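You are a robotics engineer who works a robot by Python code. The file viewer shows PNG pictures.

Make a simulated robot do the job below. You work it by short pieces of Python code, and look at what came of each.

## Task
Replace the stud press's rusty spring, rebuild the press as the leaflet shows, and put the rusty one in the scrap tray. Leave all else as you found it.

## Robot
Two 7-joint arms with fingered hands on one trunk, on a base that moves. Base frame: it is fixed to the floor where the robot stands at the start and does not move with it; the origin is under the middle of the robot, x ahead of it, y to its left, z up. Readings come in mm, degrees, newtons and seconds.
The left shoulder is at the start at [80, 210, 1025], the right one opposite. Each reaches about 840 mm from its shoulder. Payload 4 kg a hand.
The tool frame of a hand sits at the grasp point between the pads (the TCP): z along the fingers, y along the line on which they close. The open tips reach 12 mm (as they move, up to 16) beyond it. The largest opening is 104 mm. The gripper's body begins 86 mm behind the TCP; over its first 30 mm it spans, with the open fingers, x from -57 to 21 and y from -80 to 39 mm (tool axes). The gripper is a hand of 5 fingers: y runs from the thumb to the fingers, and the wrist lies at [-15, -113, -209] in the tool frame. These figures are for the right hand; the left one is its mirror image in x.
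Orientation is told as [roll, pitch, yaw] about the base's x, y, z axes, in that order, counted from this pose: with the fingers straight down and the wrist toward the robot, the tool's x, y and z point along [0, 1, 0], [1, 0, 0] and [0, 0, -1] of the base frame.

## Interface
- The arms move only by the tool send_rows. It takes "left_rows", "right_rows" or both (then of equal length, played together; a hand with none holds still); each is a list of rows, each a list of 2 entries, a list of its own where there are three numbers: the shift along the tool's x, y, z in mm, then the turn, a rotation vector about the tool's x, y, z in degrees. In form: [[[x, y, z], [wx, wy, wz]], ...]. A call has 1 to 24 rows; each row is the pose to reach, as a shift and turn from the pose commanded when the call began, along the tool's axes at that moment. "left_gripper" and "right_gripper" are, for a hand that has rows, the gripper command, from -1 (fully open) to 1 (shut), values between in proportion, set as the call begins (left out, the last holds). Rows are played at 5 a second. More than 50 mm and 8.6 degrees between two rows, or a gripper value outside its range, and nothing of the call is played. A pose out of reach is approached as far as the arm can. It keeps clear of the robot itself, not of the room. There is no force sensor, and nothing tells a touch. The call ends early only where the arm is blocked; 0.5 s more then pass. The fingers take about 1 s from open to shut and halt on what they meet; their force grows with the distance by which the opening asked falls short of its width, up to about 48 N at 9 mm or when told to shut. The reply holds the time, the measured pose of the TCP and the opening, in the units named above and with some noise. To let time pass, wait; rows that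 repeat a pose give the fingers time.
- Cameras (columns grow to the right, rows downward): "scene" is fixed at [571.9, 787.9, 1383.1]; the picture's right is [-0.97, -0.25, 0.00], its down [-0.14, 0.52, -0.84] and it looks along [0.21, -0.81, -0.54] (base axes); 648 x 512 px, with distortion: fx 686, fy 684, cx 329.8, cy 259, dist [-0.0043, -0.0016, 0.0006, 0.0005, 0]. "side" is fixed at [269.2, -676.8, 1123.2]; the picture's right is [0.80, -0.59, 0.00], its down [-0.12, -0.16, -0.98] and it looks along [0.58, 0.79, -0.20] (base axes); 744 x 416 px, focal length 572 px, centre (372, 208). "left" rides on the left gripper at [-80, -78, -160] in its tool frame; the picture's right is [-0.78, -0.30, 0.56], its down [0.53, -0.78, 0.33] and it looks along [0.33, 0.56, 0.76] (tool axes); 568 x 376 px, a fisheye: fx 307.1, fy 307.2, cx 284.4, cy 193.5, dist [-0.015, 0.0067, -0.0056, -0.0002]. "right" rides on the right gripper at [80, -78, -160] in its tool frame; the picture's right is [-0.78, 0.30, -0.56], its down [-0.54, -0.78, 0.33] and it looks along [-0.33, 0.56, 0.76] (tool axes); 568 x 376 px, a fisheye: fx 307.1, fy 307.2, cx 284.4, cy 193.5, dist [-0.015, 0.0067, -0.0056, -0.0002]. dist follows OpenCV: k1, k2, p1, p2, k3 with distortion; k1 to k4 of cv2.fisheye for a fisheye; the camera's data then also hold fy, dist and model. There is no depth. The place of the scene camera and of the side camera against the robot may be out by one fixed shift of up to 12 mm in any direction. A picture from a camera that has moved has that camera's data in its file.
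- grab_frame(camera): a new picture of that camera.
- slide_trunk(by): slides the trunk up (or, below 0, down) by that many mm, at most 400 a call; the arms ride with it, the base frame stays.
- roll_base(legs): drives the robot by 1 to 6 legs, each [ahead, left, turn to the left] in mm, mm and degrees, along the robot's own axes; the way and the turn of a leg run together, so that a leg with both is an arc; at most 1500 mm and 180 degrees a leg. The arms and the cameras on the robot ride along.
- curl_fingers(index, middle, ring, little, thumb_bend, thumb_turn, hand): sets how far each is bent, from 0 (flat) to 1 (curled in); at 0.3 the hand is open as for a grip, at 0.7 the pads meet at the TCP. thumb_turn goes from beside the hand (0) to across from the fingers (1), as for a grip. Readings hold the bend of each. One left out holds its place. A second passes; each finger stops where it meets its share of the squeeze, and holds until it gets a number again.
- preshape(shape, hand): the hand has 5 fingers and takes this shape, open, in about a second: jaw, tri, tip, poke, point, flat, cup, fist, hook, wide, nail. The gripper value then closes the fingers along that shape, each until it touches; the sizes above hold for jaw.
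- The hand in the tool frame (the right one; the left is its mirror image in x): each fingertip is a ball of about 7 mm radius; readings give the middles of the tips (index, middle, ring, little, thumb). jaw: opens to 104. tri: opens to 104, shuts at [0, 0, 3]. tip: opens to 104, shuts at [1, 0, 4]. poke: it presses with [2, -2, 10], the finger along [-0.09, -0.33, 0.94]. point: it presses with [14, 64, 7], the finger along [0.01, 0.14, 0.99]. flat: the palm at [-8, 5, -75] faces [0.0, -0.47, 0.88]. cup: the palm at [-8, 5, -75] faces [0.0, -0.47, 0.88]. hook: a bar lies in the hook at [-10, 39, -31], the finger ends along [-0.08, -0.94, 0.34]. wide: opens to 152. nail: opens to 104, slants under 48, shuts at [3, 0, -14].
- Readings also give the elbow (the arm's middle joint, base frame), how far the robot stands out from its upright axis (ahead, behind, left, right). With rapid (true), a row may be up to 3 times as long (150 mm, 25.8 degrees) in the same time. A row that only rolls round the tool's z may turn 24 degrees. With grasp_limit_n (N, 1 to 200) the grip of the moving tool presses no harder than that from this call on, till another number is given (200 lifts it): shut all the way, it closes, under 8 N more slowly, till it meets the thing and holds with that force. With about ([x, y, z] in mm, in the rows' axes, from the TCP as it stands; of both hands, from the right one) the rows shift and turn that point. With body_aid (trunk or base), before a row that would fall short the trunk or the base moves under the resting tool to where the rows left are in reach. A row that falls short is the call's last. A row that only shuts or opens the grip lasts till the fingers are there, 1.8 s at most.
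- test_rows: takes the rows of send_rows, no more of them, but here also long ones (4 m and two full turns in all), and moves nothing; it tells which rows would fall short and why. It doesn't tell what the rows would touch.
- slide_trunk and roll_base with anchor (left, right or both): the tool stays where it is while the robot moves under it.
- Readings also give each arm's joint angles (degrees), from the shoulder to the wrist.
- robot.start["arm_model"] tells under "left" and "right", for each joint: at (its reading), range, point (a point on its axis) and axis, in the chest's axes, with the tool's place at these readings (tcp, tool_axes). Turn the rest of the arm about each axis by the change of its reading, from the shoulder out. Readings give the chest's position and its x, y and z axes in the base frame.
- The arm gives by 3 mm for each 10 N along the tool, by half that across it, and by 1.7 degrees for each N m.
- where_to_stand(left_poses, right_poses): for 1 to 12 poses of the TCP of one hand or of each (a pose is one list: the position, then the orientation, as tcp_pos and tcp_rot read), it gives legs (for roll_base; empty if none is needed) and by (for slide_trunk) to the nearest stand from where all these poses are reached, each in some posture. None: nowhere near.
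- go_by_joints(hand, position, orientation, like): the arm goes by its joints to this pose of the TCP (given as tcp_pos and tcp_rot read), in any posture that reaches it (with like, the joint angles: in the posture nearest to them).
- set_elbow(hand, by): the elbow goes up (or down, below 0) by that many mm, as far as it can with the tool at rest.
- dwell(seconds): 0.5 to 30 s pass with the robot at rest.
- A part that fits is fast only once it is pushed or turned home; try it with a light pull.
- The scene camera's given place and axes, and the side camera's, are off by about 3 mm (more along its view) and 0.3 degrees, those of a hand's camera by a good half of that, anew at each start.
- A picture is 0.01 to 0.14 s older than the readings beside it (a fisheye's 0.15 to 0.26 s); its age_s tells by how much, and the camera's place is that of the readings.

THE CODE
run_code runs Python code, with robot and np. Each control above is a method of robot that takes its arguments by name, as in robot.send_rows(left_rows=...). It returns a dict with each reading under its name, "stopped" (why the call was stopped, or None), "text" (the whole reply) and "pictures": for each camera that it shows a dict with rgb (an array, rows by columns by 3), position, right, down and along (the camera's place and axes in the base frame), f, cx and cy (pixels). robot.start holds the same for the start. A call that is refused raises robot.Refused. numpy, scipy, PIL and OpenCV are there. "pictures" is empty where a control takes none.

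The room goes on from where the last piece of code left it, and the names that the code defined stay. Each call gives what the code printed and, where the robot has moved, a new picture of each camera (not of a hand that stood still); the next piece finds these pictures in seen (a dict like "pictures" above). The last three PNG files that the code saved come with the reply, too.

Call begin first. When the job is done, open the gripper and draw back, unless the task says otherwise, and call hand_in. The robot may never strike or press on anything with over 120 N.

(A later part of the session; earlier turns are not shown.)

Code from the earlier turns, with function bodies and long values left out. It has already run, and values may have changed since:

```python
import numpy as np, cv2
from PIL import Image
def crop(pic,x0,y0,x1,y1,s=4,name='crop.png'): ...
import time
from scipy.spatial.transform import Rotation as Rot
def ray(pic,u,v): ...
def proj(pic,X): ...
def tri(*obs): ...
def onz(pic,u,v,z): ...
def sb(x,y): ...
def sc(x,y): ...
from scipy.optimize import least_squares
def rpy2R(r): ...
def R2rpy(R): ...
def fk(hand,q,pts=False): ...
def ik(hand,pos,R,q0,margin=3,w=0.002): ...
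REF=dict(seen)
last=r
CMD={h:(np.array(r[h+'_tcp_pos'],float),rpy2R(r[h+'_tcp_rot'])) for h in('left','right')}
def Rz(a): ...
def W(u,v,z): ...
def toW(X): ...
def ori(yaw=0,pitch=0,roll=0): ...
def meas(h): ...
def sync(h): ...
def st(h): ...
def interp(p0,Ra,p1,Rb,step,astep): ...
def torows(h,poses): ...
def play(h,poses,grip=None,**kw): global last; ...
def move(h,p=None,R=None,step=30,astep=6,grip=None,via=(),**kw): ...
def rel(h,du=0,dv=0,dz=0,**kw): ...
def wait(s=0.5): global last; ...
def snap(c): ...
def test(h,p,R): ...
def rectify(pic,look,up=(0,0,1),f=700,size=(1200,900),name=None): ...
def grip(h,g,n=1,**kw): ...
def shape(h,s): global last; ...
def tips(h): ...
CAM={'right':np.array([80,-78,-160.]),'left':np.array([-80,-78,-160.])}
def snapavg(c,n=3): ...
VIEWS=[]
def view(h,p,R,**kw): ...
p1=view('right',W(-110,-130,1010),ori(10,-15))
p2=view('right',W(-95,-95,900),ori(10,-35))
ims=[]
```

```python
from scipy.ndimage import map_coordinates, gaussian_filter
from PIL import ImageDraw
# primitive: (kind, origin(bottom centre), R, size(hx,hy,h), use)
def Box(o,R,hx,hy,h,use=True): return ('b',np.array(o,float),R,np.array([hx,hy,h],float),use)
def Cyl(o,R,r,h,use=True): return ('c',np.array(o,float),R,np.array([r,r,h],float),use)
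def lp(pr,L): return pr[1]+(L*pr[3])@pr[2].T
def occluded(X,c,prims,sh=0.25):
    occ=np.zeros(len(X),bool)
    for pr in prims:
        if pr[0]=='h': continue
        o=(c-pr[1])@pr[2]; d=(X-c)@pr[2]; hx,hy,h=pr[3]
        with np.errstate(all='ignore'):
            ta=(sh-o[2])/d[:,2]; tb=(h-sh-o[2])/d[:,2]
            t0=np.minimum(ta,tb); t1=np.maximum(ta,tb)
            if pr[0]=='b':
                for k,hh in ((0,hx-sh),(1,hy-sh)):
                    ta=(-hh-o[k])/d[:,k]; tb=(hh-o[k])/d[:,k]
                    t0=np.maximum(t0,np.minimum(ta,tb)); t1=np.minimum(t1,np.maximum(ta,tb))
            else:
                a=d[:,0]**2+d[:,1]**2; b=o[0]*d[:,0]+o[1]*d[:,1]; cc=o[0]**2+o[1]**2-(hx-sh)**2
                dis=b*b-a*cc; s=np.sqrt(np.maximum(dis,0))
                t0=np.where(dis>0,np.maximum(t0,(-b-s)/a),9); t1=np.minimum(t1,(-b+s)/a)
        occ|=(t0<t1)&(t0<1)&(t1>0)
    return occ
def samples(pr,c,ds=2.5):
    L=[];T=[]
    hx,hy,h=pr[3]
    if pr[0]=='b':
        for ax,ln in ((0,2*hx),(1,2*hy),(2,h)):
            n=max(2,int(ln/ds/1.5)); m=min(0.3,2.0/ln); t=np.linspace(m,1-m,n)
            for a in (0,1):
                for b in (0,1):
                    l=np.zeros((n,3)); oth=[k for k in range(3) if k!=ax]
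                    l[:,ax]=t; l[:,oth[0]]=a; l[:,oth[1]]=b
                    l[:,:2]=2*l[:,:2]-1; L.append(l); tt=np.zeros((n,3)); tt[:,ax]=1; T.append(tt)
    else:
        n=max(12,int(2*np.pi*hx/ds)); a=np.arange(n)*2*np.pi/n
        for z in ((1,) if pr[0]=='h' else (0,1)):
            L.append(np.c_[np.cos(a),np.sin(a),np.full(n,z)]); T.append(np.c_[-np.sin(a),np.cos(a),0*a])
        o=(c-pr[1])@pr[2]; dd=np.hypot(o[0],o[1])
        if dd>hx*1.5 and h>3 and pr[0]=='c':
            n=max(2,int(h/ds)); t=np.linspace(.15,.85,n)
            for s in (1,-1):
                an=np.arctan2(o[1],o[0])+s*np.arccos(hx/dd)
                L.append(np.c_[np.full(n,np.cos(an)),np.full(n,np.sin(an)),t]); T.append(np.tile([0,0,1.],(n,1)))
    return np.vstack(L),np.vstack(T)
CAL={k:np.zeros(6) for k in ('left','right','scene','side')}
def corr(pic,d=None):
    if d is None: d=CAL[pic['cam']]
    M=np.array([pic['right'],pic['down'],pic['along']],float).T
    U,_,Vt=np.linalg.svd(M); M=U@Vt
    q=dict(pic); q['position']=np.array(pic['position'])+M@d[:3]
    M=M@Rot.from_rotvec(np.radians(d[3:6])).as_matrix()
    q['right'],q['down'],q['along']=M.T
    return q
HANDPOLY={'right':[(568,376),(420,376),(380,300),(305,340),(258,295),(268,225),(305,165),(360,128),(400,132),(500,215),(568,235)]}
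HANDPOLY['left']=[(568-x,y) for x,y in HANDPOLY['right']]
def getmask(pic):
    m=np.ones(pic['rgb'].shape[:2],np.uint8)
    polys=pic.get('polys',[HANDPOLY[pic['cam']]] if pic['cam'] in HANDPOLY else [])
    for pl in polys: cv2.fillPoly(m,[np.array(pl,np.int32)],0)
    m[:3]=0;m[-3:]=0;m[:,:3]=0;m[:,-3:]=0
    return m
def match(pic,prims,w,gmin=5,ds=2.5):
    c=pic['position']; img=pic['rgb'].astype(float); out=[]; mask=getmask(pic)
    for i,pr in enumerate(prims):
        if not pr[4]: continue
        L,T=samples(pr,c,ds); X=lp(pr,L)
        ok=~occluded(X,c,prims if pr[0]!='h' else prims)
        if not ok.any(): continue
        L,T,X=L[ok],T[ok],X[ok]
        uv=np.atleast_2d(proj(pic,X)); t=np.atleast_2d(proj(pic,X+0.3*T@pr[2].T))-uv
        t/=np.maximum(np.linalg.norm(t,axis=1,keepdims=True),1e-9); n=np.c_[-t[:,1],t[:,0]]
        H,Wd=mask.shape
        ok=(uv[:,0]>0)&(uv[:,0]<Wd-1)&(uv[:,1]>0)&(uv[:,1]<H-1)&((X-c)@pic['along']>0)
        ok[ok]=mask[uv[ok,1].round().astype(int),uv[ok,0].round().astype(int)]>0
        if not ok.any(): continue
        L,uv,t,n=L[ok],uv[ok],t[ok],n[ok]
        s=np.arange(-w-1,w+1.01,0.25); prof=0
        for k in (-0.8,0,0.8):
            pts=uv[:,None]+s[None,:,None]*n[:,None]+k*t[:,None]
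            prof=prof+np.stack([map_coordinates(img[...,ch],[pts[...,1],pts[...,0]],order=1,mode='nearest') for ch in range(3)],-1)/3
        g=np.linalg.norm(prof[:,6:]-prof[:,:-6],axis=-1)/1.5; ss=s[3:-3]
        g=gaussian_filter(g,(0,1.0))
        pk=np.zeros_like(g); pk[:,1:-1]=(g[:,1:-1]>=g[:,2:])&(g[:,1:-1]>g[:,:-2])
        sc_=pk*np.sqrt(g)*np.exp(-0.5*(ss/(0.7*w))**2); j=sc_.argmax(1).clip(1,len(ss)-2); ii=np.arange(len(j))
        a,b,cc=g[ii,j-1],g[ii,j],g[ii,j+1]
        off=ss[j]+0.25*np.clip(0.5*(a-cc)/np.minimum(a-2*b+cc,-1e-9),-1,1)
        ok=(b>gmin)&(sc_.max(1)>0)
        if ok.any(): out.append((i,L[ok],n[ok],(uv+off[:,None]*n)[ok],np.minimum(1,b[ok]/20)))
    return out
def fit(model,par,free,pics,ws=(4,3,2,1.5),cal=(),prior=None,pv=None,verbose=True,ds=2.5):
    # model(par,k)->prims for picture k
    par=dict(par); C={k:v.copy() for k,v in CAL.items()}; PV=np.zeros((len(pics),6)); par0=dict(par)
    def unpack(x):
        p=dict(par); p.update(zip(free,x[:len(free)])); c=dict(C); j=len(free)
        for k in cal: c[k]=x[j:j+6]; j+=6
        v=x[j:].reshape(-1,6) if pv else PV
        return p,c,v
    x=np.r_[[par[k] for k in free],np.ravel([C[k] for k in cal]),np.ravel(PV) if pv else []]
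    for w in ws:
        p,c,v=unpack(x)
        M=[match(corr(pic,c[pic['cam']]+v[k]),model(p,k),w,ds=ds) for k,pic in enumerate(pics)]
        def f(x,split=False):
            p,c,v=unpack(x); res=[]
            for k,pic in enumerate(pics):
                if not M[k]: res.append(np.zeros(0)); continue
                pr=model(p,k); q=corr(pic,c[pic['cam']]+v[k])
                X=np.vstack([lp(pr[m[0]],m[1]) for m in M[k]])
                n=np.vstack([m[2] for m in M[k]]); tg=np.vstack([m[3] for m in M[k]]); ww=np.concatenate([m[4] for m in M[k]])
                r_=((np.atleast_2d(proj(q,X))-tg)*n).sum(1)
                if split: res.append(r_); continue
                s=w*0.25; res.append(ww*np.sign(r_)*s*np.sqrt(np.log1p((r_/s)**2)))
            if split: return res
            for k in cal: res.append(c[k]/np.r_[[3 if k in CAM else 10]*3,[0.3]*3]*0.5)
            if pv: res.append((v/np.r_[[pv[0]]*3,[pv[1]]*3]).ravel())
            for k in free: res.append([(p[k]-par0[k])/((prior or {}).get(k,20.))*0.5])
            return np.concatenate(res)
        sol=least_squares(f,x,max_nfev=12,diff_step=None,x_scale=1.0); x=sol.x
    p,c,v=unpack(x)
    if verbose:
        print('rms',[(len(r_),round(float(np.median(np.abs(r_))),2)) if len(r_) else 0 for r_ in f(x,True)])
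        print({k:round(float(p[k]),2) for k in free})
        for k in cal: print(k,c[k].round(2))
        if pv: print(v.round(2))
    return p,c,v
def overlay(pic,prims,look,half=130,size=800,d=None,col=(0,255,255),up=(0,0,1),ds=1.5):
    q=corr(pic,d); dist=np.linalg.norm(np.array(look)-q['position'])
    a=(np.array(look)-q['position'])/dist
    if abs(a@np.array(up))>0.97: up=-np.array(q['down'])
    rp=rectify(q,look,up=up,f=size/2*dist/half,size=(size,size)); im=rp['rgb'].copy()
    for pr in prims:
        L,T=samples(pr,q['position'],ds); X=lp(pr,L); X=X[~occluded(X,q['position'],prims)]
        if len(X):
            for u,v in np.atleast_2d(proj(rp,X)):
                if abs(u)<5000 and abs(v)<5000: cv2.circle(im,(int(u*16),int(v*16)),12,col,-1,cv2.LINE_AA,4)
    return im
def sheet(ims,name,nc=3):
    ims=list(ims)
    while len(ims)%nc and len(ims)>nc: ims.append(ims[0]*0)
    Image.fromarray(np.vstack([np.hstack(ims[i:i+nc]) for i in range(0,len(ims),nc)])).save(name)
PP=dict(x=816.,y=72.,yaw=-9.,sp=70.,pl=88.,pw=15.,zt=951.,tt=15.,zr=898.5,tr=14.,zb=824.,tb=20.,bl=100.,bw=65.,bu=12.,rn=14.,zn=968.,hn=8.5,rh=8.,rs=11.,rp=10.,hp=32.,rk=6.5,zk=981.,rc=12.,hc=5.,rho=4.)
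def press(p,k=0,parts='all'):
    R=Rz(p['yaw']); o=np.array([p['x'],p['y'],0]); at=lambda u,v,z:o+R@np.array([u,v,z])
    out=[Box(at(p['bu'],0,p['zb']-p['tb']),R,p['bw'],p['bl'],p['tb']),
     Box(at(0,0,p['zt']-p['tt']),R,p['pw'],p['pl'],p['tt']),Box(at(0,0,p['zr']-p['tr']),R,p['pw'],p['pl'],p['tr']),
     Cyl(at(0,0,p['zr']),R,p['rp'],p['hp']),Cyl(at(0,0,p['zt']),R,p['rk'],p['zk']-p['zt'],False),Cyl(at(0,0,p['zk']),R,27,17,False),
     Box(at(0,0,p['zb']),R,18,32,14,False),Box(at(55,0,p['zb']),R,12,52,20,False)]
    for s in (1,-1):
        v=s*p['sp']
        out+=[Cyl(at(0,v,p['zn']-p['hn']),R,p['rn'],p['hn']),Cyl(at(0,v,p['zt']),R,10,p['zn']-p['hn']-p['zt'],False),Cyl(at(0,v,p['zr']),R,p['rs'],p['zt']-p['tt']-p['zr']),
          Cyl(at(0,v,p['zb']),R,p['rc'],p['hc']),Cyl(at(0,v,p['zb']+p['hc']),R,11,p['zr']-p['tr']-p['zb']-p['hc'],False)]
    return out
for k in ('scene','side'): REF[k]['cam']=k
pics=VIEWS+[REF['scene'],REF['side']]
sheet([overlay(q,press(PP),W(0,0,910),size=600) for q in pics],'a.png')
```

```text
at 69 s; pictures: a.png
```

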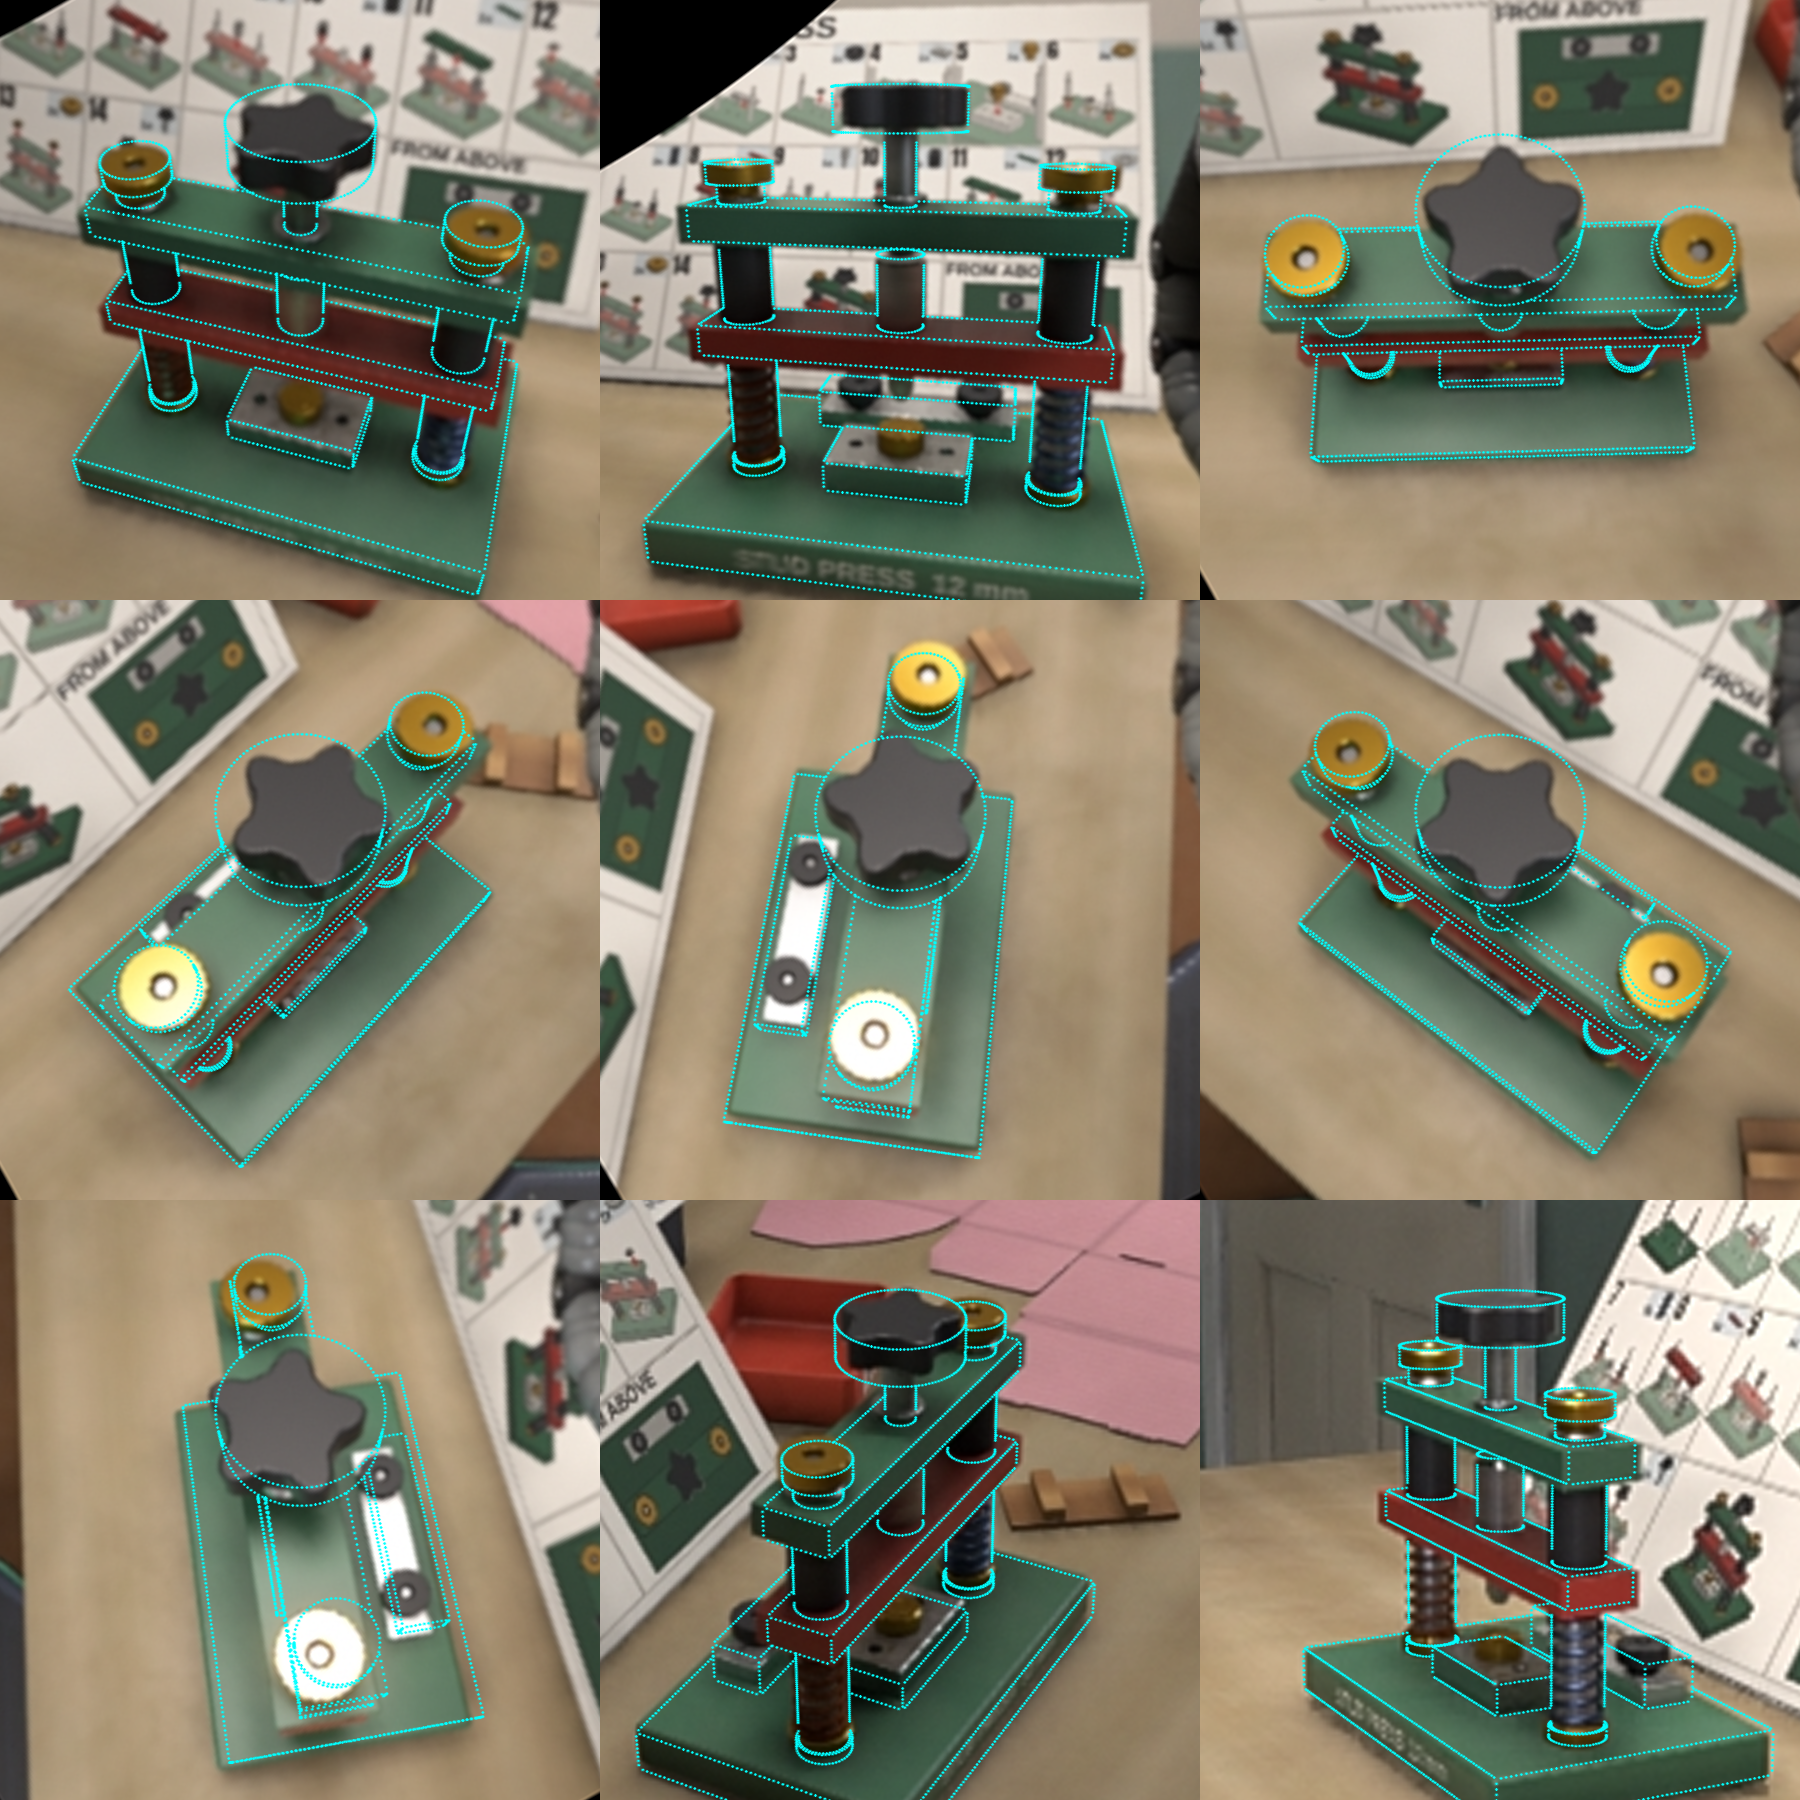

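```python
t0=time.time()
PP.update(pl=90.,x=814.,bu=14.)
free=['x','y','yaw','sp','pl','pw','zt','tt','zr','tr','zb','tb','bl','bw','bu','rn','zn','hn','rs','rp','rc','hc']
PP1,C1,V1=fit(press,PP,free,pics,ws=(6,4,3,2,1.5),cal=('right','scene','side'),pv=(1.0,0.2),prior=dict(sp=2,pl=3,pw=2,tt=2,tr=2,tb=2,rn=1,hn=1,rs=1,rp=1,rc=1,hc=1,bl=3,bw=3),ds=3.5)
print(time.time()-t0)
sheet([overlay(q,press(PP1),W(0,0,910),size=600,d=C1[q['cam']]+V1[k]) for k,q in enumerate(pics)],'a.png')
```

```text
rms [(490, 0.27), (571, 0.24), (416, 0.39), (400, 0.3), (290, 0.22), (409, 0.31), (281, 0.22), (540, 0.25), (590, 0.17)]
{'x': 812.53, 'y': 68.99, 'yaw': -9.42, 'sp': 70.19, 'pl': 89.85, 'pw': 17.93, 'zt': 950.94, 'tt': 15.22, 'zr': 898.77, 'tr': 15.29, 'zb': 824.01, 'tb': 26.25, 'bl': 99.35, 'bw': 64.82, 'bu': 12.17, 'rn': 14.34, 'zn': 967.78, 'hn': 8.17, 'rs': 11.91, 'rp': 10.76, 'rc': 13.37, 'hc': 6.64}
right [ 1.69 -0.39  1.85 -0.36 -0.09 -0.05]
scene [ 1.6  -1.35 -0.68 -0.14  0.23  0.16]
side [-3.13 -2.06 -2.71 -0.11  0.14 -0.17]
[[ 0.19 -0.32 -0.1   0.1  -0.04  0.  ]
 [ 0.18  0.12 -0.05 -0.03  0.01  0.07]
 [-0.14 -0.46  0.79 -0.1   0.03 -0.06]
 [-0.21  0.2  -0.02  0.2   0.08  0.05]
 [ 0.38  0.14 -0.06 -0.1  -0.2  -0.01]
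 [-0.6   0.06 -0.17 -0.01  0.06 -0.  ]
 [ 0.26  0.26 -0.33 -0.09  0.05 -0.05]
 [ 0.   -0.   -0.   -0.02  0.03  0.02]
 [-0.01 -0.01 -0.01 -0.01  0.02 -0.02]]
26.14581561088562
at 69 s; pictures: a.png
```

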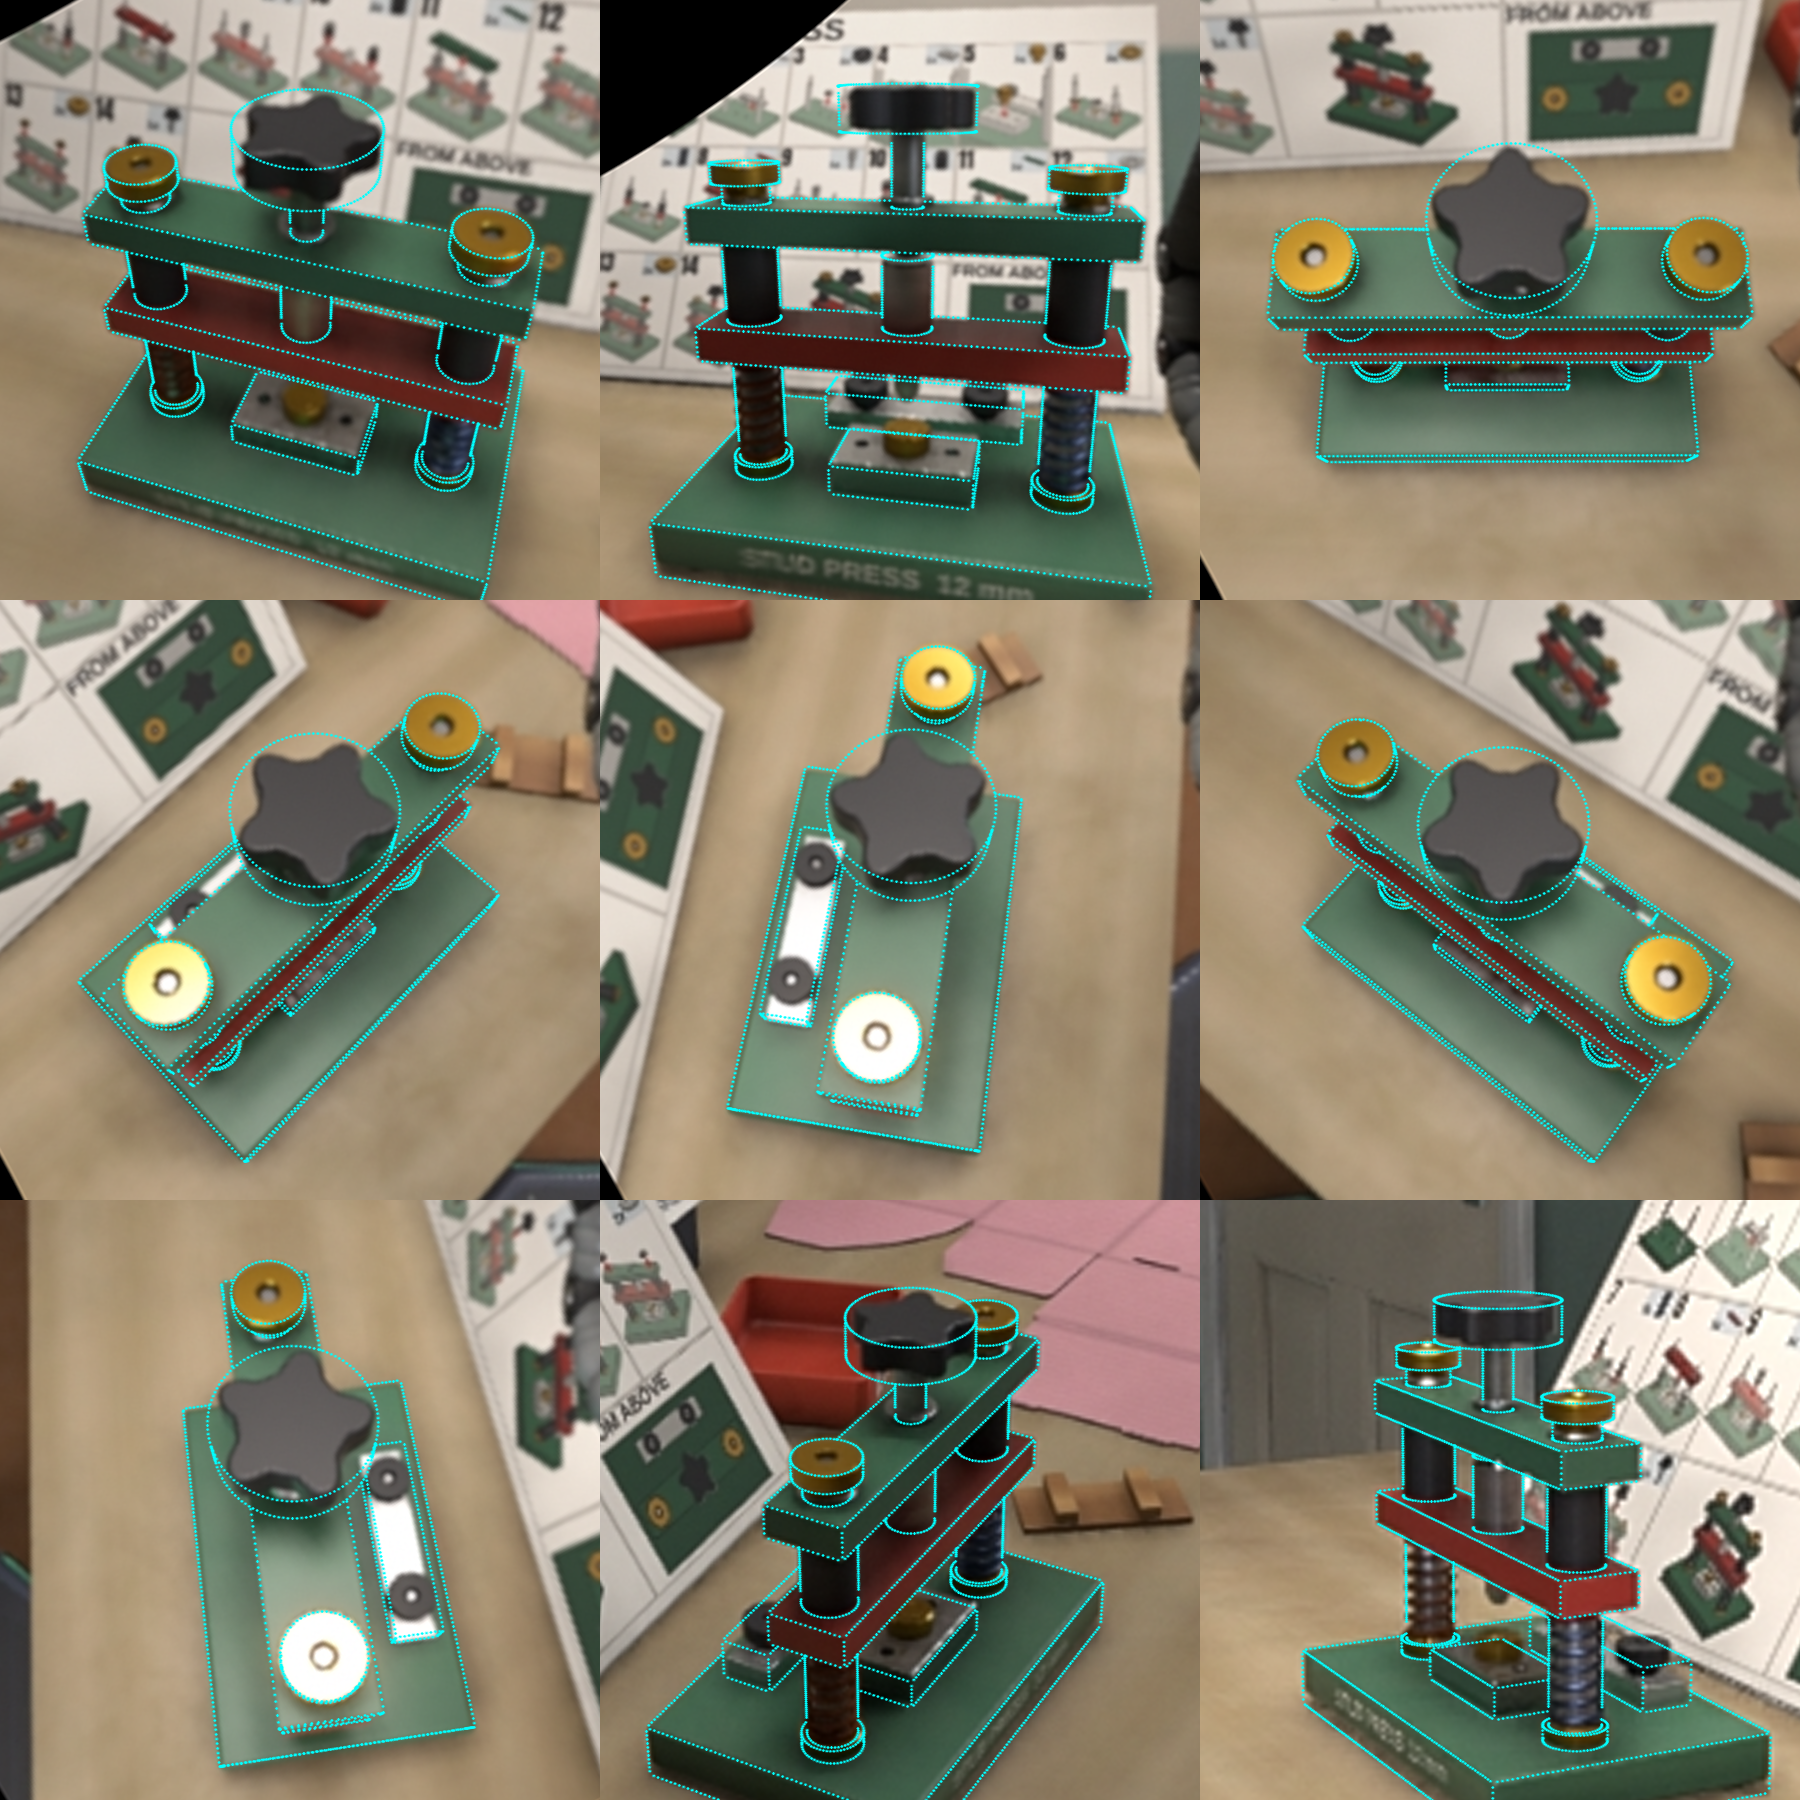

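```python
CAL.update(C1); PP=dict(PP1); O=np.array([PP['x'],PP['y'],0]); YAW=PP['yaw']
def goto(h,p=None,R=None,tol=0.35,n=3,**kw):
    p=CMD[h][0] if p is None else np.array(p,float); R=CMD[h][1] if R is None else R
    ok=move(h,p,R,**kw)
    if not ok: return False
    for i in range(n):
        wait(0.5); m,Rm=meas(h)
        e=np.linalg.norm(m-p); a=np.degrees(Rot.from_matrix(Rm@R.T).magnitude())
        if e<tol and a<0.2: break
        if e>8 or a>3: print('goto: large error',e,a); return False
        sync(h); move(h,p,R)
    else: wait(0.5)
    return True
goto('right',W(-70,-250,960),ori(0),via=[(W(-40,-150,1060),ori(30))]); st('right'); print(last['right_elbow'])
pa=snapavg('right')
goto('right',W(-40,-290,930),ori(15,-20)); st('right'); print(last['right_elbow'])
pb=snapavg('right')
_=rectify(corr(pa),W(-40,-230,810),f=1500,size=(900,900),name='a.png')
_=rectify(corr(pb),W(-5,-200,810),f=1500,size=(900,900),name='b.png')
```

```text
right t 79.6 W [ -70.7 -251.5  960.1] rpy [-0.3 -0.1  0. ] err [-0.7 -1.5  0.1] [-0.3 -0.1  0. ] grip 0.2 q [-54  52  95 118 -21 -84 -59] stopped None
[503.3, 116.2, 1092.4]
right t 86.0 W [ -42.3 -288.7  929.4] rpy [  0.2 -19.6  14.9] err [-2.3  1.3 -0.6] [ 0.1  0.4 -0. ] grip 0.2 q [-39  41 103 107  17 -90 -84] stopped None
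[513.7, 51.8, 1048.8]
at 86 s; pictures: scene, right, side, a.png, b.png
```

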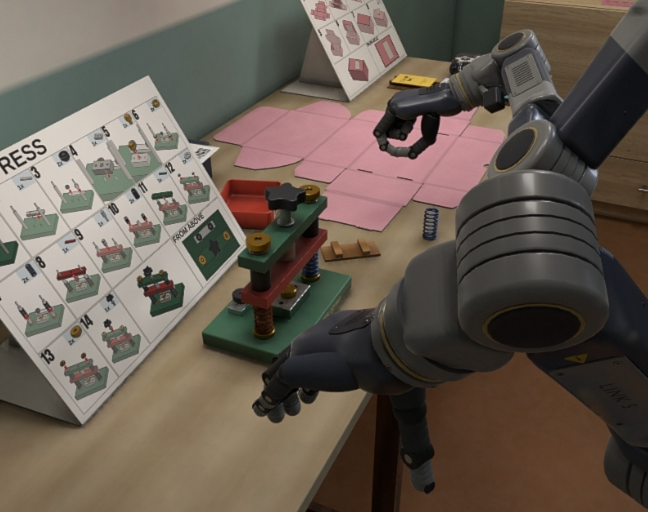

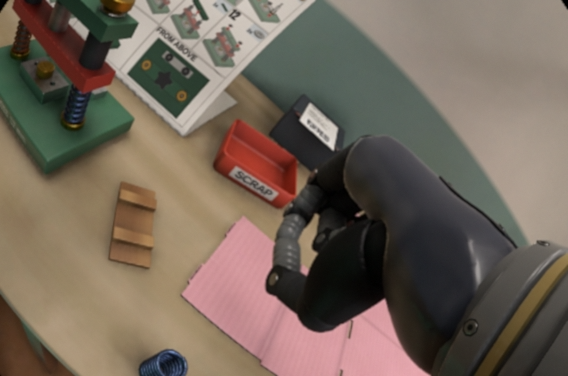

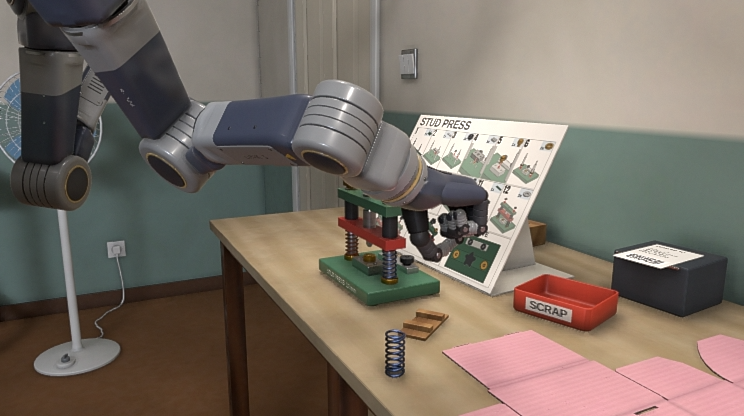

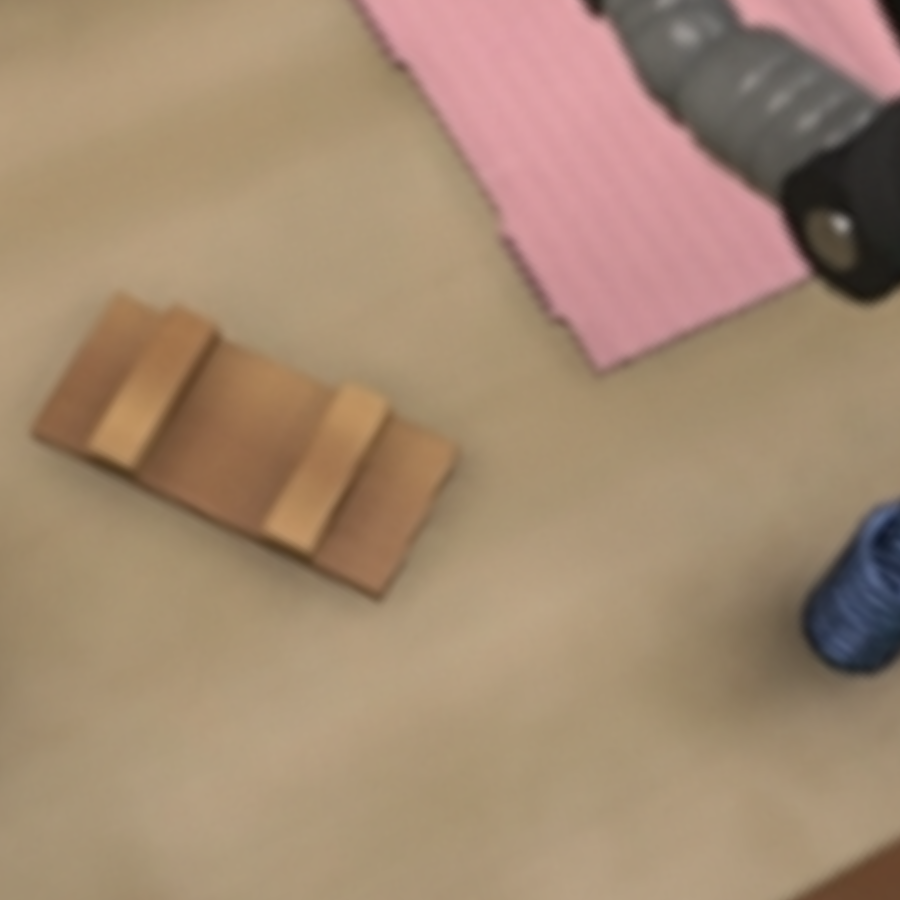

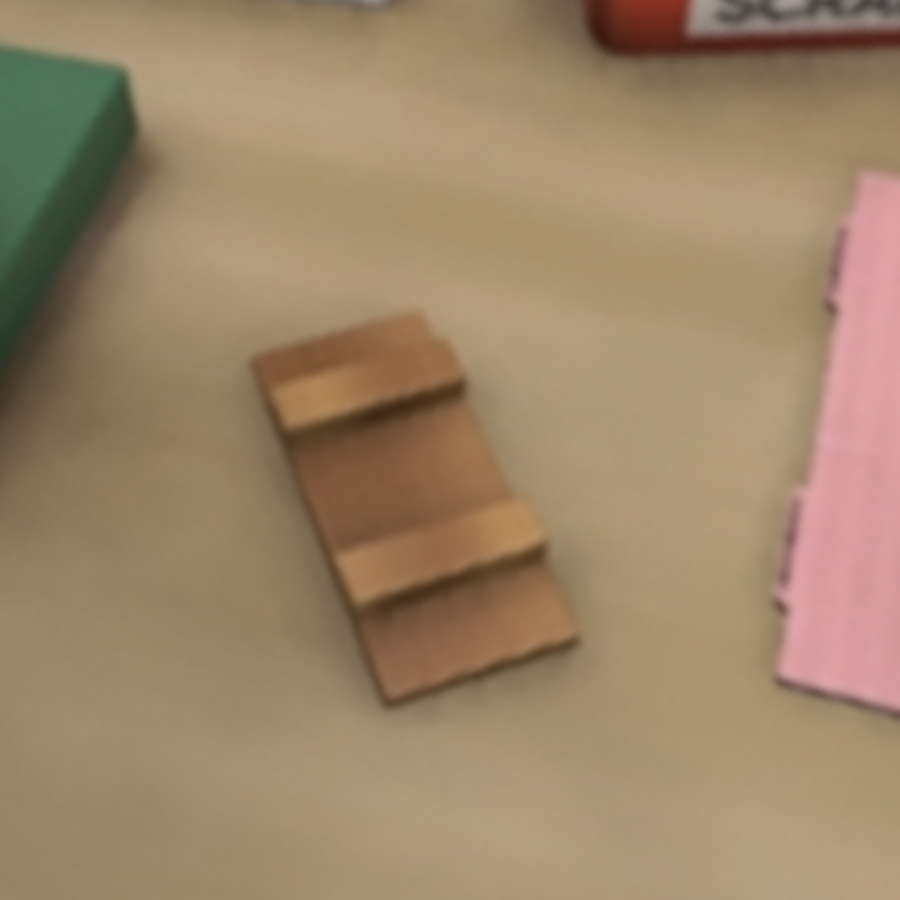

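```python
def lg(tag,h='right'):
    p,R=meas(h); print(tag,last['t'],toW(p).round(1),R2rpy(Rz(-YAW)@R).round(1),np.round(last[h+'_joint angles'],1),last['chest position'])
lg('now')
for i in range(3): wait(0.5); lg('wait')
for i in range(3): rel('right'); lg('zero'); wait(0.5); lg('  w')
for d in ((2,0,0),(0,-2,0),(0,0,2),(-1,0,0),(0,1,0),(0,0,-1)):
    rel('right',*d); lg(str(d)); wait(0.5); lg('  w')
```

```text
now 86.0 [ -42.3 -288.7  929.4] [  0.2 -19.6  14.9] [-39.2  41.  103.4 106.9  16.9 -89.5 -84.3] [304.6, 155.5, 1273.5]
wait 88.9 [ -42.3 -288.7  929.4] [  0.2 -19.6  14.9] [-39.2  41.  103.4 106.9  16.9 -89.5 -84.3] [304.6, 155.5, 1273.5]
wait 89.5 [ -42.3 -288.7  929.4] [  0.2 -19.6  14.9] [-39.2  41.  103.4 106.9  16.9 -89.5 -84.3] [304.6, 155.5, 1273.5]
wait 90.1 [ -42.3 -288.7  929.4] [  0.2 -19.6  14.9] [-39.2  41.  103.4 106.9  16.9 -89.5 -84.3] [304.6, 155.5, 1273.5]
zero 90.4 [ -42.3 -288.7  929.4] [  0.2 -19.6  14.9] [-39.2  41.  103.4 106.9  16.9 -89.5 -84.3] [304.6, 155.5, 1273.5]
  w 91.0 [ -42.3 -288.7  929.4] [  0.2 -19.6  14.9] [-39.2  41.  103.4 106.9  16.9 -89.5 -84.3] [304.6, 155.5, 1273.5]
zero 91.3 [ -42.3 -288.7  929.4] [  0.2 -19.6  14.9] [-39.2  41.  103.4 106.9  16.9 -89.5 -84.3] [304.6, 155.5, 1273.5]
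  w 91.9 [ -42.3 -288.7  929.4] [  0.2 -19.6  14.9] [-39.2  41.  103.4 106.9  16.9 -89.5 -84.3] [304.6, 155.5, 1273.5]
zero 92.2 [ -42.3 -288.7  929.4] [  0.2 -19.6  14.9] [-39.2  41.  103.4 106.9  16.9 -89.5 -84.3] [304.6, 155.5, 1273.5]
  w 92.8 [ -42.3 -288.7  929.4] [  0.2 -19.6  14.9] [-39.2  41.  103.4 106.9  16.9 -89.5 -84.3] [304.6, 155.5, 1273.5]
(2, 0, 0) 93.4 [ -39.1 -289.5  930.3] [  0.2 -19.6  15. ] [-38.9  41.1 102.8 106.6  16.6 -89.3 -84.1] [304.7, 155.5, 1273.5]
  w 94.0 [ -39.1 -289.5  930.4] [  0.2 -19.6  14.9] [-38.9  41.1 102.9 106.6  16.6 -89.3 -84.1] [304.6, 155.5, 1273.5]
(0, -2, 0) 94.6 [ -39.1 -290.9  929.1] [  0.2 -19.6  15. ] [-38.4  41.  102.6 106.3  16.7 -89.4 -84.2] [304.6, 155.4, 1273.5]
  w 95.2 [ -39.2 -290.9  929.1] [  0.2 -19.6  14.9] [-38.4  41.  102.6 106.3  16.7 -89.4 -84.2] [304.6, 155.5, 1273.5]
(0, 0, 2) 95.7 [ -39.6 -292.2  932.7] [  0.2 -19.6  15. ] [-38.2  41.  102.4 106.8  16.6 -89.9 -83.9] [304.6, 155.5, 1273.5]
  w 96.3 [ -39.4 -292.2  932.7] [  0.2 -19.6  14.9] [-38.2  41.  102.3 106.8  16.6 -89.9 -83.9] [304.6, 155.5, 1273.5]
(-1, 0, 0) 96.9 [ -40.5 -293.3  931. ] [  0.2 -19.6  14.9] [-38.2  40.9 102.5 106.9  16.8 -90.1 -84. ] [304.6, 155.5, 1273.5]
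  w 97.5 [ -40.4 -293.2  930.9] [  0.2 -19.6  14.9] [-38.2  40.9 102.5 106.9  16.8 -90.  -84. ] [304.6, 155.5, 1273.5]
(0, 1, 0) 98.1 [ -40.6 -291.4  932. ] [  0.2 -19.6  14.9] [-38.5  40.9 102.6 107.1  16.8 -90.  -83.9] [304.6, 155.6, 1273.5]
  w 98.7 [ -40.6 -291.5  931.6] [  0.2 -19.6  14.9] [-38.5  40.9 102.7 107.1  16.8 -90.  -84. ] [304.6, 155.5, 1273.5]
(0, 0, -1) 99.2 [ -40.5 -291.3  930.9] [  0.2 -19.6  14.9] [-38.6  40.8 102.8 106.8  16.9 -89.8 -84.1] [304.6, 155.5, 1273.5]
  w 99.8 [ -40.6 -291.3  930.9] [  0.2 -19.6  14.9] [-38.6  40.8 102.8 106.9  16.9 -89.8 -84.1] [304.6, 155.5, 1273.5]
at 100 s; pictures: scene, side
```

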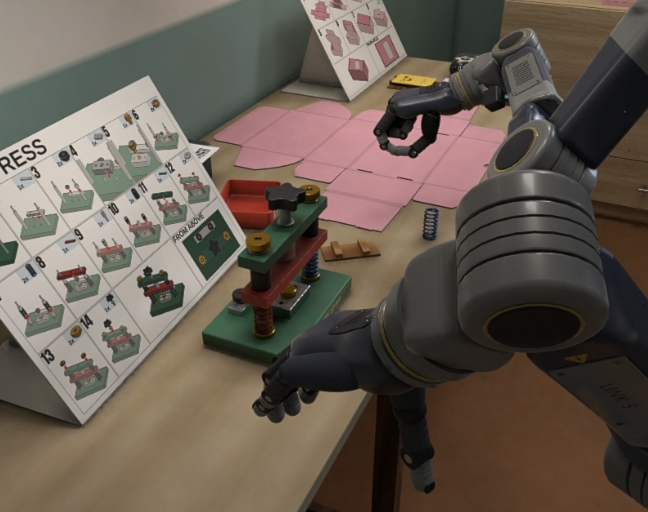

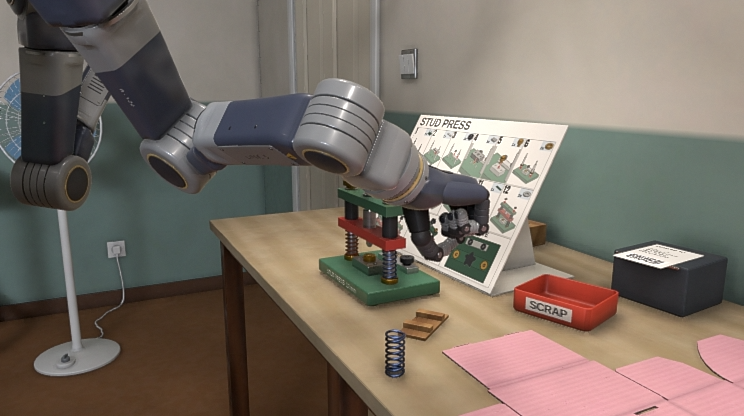

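```python
move('right',W(-10,-120,1030),ori(0)); shape('right','tri'); grip('right',0.2)
sync('right'); move('right',W(0,-110,1010),ori(0)); wait()
def pfit(pic,model=None,par=None,free=('dx','dy','dz'),ws=(3,2,1.5),verbose=False):
    # shift of the press as this picture sees it (press frame)
    def m(p,k):
        d=Rz(YAW)@np.array([p['dx'],p['dy'],p['dz']])
        return [(a,o+d,R,s,u) for a,o,R,s,u in (model or press)(PP)]
    p,_,_=fit(m,dict(dx=0,dy=0,dz=0),list(free),[pic],ws=ws,verbose=verbose,ds=3)
    return np.array([p['dx'],p['dy'],p['dz']])
for d in ((0,0,0),(2,0,0),(0,-2,0),(0,0,2),(-1,0,0),(0,1,0),(0,0,-1),(0,0,-1),(0,0,-1),(0,0,-1),(.3,0,0),(.3,0,0),(.3,0,0),(0,.3,0),(0,.3,0),(0,.3,0)):
    rel('right',*d); wait(0.5); pic=snapavg('right',2); s=pfit(pic); m=toW(meas('right')[0]); c=toW(CMD['right'][0])
    print(d,'read-cmd',(m-c).round(1),'seen-cmd',(m-s-c).round(1),'seen-read',(-s).round(1))
st('right')
```

```text
(0, 0, 0) read-cmd [ 0.7 -1.6  1.3] seen-cmd [ 1.1 -2.6 -0.1] seen-read [ 0.4 -1.  -1.4]
(2, 0, 0) read-cmd [ 0.1 -0.1 -0.3] seen-cmd [ 0.5 -0.  -0.5] seen-read [ 0.4  0.1 -0.2]
(0, -2, 0) read-cmd [ 0.8 -0.6 -0.4] seen-cmd [ 1.5  0.9 -0.9] seen-read [ 0.6  1.6 -0.5]
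(0, 0, 2) read-cmd [ 0.4  0.3 -0.4] seen-cmd [ 1.6 -0.3 -2.7] seen-read [ 1.2 -0.6 -2.3]
(-1, 0, 0) read-cmd [ 0.5 -0.7 -0.3] seen-cmd [ 0.3 -2.2 -1.7] seen-read [-0.2 -1.6 -1.4]
(0, 1, 0) read-cmd [0.1 1.6 0.4] seen-cmd [1.9 1.3 0.3] seen-read [ 1.8 -0.3 -0.1]
(0, 0, -1) read-cmd [0.4 0.4 1.1] seen-cmd [-0.4  0.8  0.6] seen-read [-0.8  0.3 -0.5]
(0, 0, -1) read-cmd [0.1 0.3 0.9] seen-cmd [ 0.7 -0.6  0.3] seen-read [ 0.6 -0.9 -0.6]
(0, 0, -1) read-cmd [-0.6  1.6  1.2] seen-cmd [-0.6  1.6  1. ] seen-read [ 0.1 -0.  -0.2]
(0, 0, -1) read-cmd [-0.1 -0.2  0.8] seen-cmd [ 0.1 -0.3 -0. ] seen-read [ 0.2 -0.2 -0.8]
(0.3, 0, 0) read-cmd [-0.4 -0.2  0.9] seen-cmd [-0.2 -0.2 -0. ] seen-read [ 0.2 -0.  -0.9]
(0.3, 0, 0) read-cmd [-0.7  0.9  1.5] seen-cmd [-0.4  0.9  0.6] seen-read [ 0.3 -0.  -0.9]
(0.3, 0, 0) read-cmd [-0.2  0.4 -0.3] seen-cmd [-0.4  0.2  0.7] seen-read [-0.2 -0.2  1. ]
(0, 0.3, 0) read-cmd [-0.2 -0.  -0.4] seen-cmd [-0.5 -0.1  0.4] seen-read [-0.3 -0.1  0.8]
(0, 0.3, 0) read-cmd [0.2 1.7 1.2] seen-cmd [1.  2.1 1.3] seen-read [0.8 0.4 0.1]
(0, 0.3, 0) read-cmd [0.2 1.4 1.2] seen-cmd [1.  1.6 1.3] seen-read [0.9 0.3 0.1]
right t 123.8 W [   2.1 -108.7 1009.2] rpy [0.2 0.4 0.3] err [0.2 1.4 1.2] [0.2 0.4 0.3] grip 41.4 q [-66  67  84 104 -47 -71 -36] stopped None
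at 124 s; pictures: scene, right, side
```

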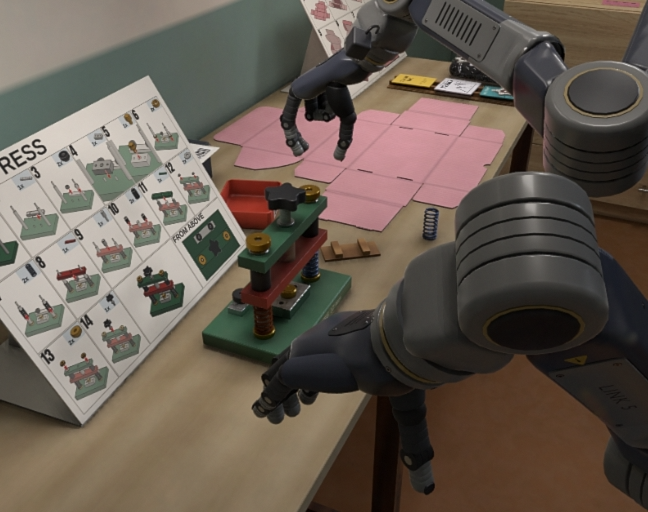

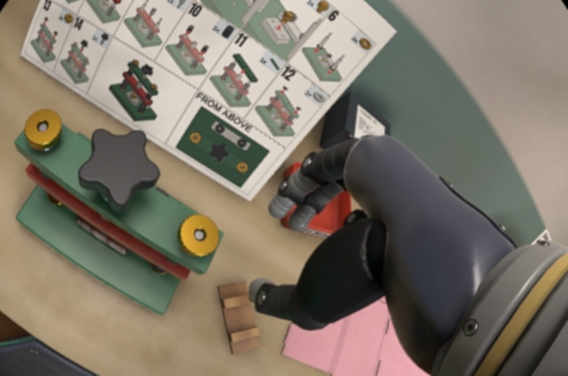

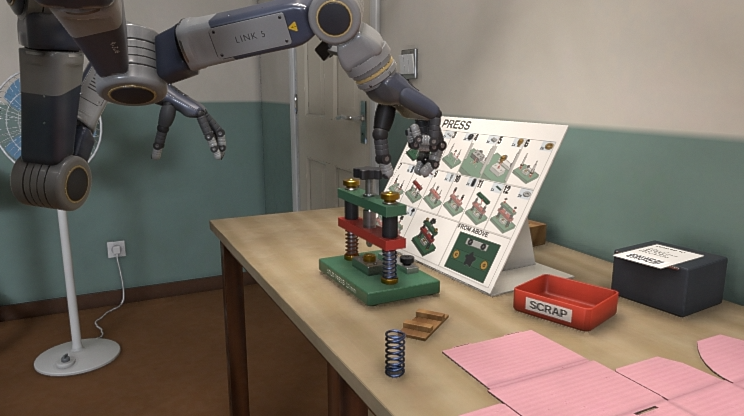

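```python
def camM(pic):
    M=np.array([pic['right'],pic['down'],pic['along']],float).T
    U,_,Vt=np.linalg.svd(M); return U@Vt
# nominal camera in tool frame
HE={}
def handeye(h,pics):
    ts=[q['tcp'][1].T@(q['position']-q['tcp'][0]) for q in pics]; Rs=Rot.from_matrix([q['tcp'][1].T@camM(q) for q in pics])
    print(np.mean(ts,0),np.std(ts,0),np.degrees((Rs*Rs.mean().inv()).magnitude()).round(2))
    HE[h]=(np.mean(ts,0),Rs.mean().as_matrix())
handeye('right',VIEWS)
def locate(pic,model=None,ws=(3,2,1.5),verbose=False):
    # pose of camera against the known model; returns corrected pic and the true tcp
    m=model or press
    _,_,v=fit(lambda p,k:m(PP),{},[],[pic],ws=ws,pv=(1.5,0.3),verbose=verbose,ds=3)
    q=corr(pic,CAL[pic['cam']]+v[0]); pic['d']=CAL[pic['cam']]+v[0]
    if pic['cam'] not in HE: return q,None,None
    n=corr(pic,v[0]); t,Rc=HE[pic['cam']]; R=camM(n)@Rc.T
    return q,n['position']-R@t,R
def rv(R,Rc): return (Rz(YAW).T@Rot.from_matrix(R@Rc.T).as_rotvec(degrees=True))
move('right',W(0,-100,1000),ori(0))
for d in ((0,0,0),(0,0,0),(2,0,0),(0,-2,0),(0,0,2),(-1,0,0),(0,1,0),(0,0,-1),(0,0,-1),(0,0,-1),(0,0,-1),(.3,0,0),(.3,0,0),(.3,0,0),(0,.3,0),(0,.3,0),(0,.3,0),(0,0,10),(0,0,-10),(0,0,10),(0,0,-10)):
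    rel('right',*d); wait(0.5); pic=snapavg('right',2); _,p,R=locate(pic); m=toW(meas('right')[0]); c=toW(CMD['right'][0])
    print(d,'read-cmd',(m-c).round(1),rv(meas('right')[1],CMD['right'][1]).round(1),'seen-cmd',(toW(p)-c).round(1),rv(R,CMD['right'][1]).round(2))
```

```text
[  80.43  -77.95 -159.73] [0.7  0.77 0.63] [0.06 0.08 0.13 0.18 0.13 0.18 0.02]
(0, 0, 0) read-cmd [1.  0.5 1.6] [0.2 0.4 0.3] seen-cmd [0.6 0.2 1.1] [0.07 0.3  0.3 ]
(0, 0, 0) read-cmd [1.  0.6 1.6] [0.2 0.4 0.3] seen-cmd [0.8 0.1 1.1] [0.09 0.32 0.35]
(2, 0, 0) read-cmd [-0.6 -0.4  0.5] [0.2 0.4 0.3] seen-cmd [-0.7 -0.2  0.6] [0.08 0.35 0.37]
(0, -2, 0) read-cmd [-0.5  0.1  0.1] [0.2 0.4 0.3] seen-cmd [-0.4 -0.2  0.4] [ 0.15 -0.01  0.37]
(0, 0, 2) read-cmd [-0.9  0.7  1.2] [0.2 0.4 0.3] seen-cmd [-0.6 -0.2  2. ] [0.13 0.12 0.36]
(-1, 0, 0) read-cmd [-0.  -1.2  2.1] [0.2 0.4 0.3] seen-cmd [-0.  -0.8  2.5] [0.08 0.27 0.31]
(0, 1, 0) read-cmd [ 1.1 -0.1  1.5] [0.2 0.4 0.3] seen-cmd [ 0.3 -0.7  1.3] [0.11 0.21 0.33]
(0, 0, -1) read-cmd [ 0.4 -0.9  0.2] [0.2 0.4 0.3] seen-cmd [-0.5 -0.6  0.5] [0.19 0.06 0.38]
(0, 0, -1) read-cmd [0.3 0.6 0.2] [0.2 0.4 0.3] seen-cmd [ 0.1 -0.1  0.4] [0.19 0.01 0.41]
(0, 0, -1) read-cmd [ 0.3 -0.7  1. ] [0.2 0.4 0.3] seen-cmd [ 0.7 -0.4  1. ] [0.16 0.06 0.38]
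(0, 0, -1) read-cmd [1.1 0.6 0.7] [0.2 0.4 0.3] seen-cmd [ 0.4 -0.6  0.4] [0.15 0.19 0.33]
(0.3, 0, 0) read-cmd [0.8 0.6 0.7] [0.2 0.4 0.3] seen-cmd [ 0.1 -0.6  0.4] [0.14 0.24 0.31]
(0.3, 0, 0) read-cmd [0.5 0.6 0.7] [0.2 0.4 0.3] seen-cmd [-0.2 -0.6  0.4] [0.17 0.18 0.34]
(0.3, 0, 0) read-cmd [ 0.  -1.2  1.9] [0.2 0.4 0.3] seen-cmd [-0.2  0.1  0.9] [0.2  0.04 0.41]
(0, 0.3, 0) read-cmd [ 0.6 -1.7  2.4] [0.2 0.4 0.3] seen-cmd [ 0.3 -0.5  1.5] [0.18 0.09 0.4 ]
(0, 0.3, 0) read-cmd [-0.5 -0.5  0.7] [0.2 0.4 0.3] seen-cmd [ 0.3 -0.1  1. ] [ 0.11 -0.    0.37]
(0, 0.3, 0) read-cmd [-0.5 -0.8  0.7] [0.2 0.4 0.3] seen-cmd [ 0.3 -0.4  0.9] [ 0.12 -0.01  0.37]
(0, 0, 10) read-cmd [0.2 0.5 1.3] [0.2 0.4 0.3] seen-cmd [-0.8 -0.2  0.4] [0.14 0.02 0.37]
(0, 0, -10) read-cmd [-2.1  0.   1.4] [0.2 0.4 0.3] seen-cmd [-0.9 -1.   0.9] [0.12 0.27 0.33]
(0, 0, 10) read-cmd [ 1.  -0.6 -0.1] [0.2 0.4 0.3] seen-cmd [ 0.4 -0.6 -0.4] [0.18 0.03 0.4 ]
(0, 0, -10) read-cmd [-0.2  1.8 -0.7] [0.2 0.4 0.3] seen-cmd [ 0.   0.7 -1. ] [0.12 0.18 0.39]
at 145 s; pictures: scene, right, side
```

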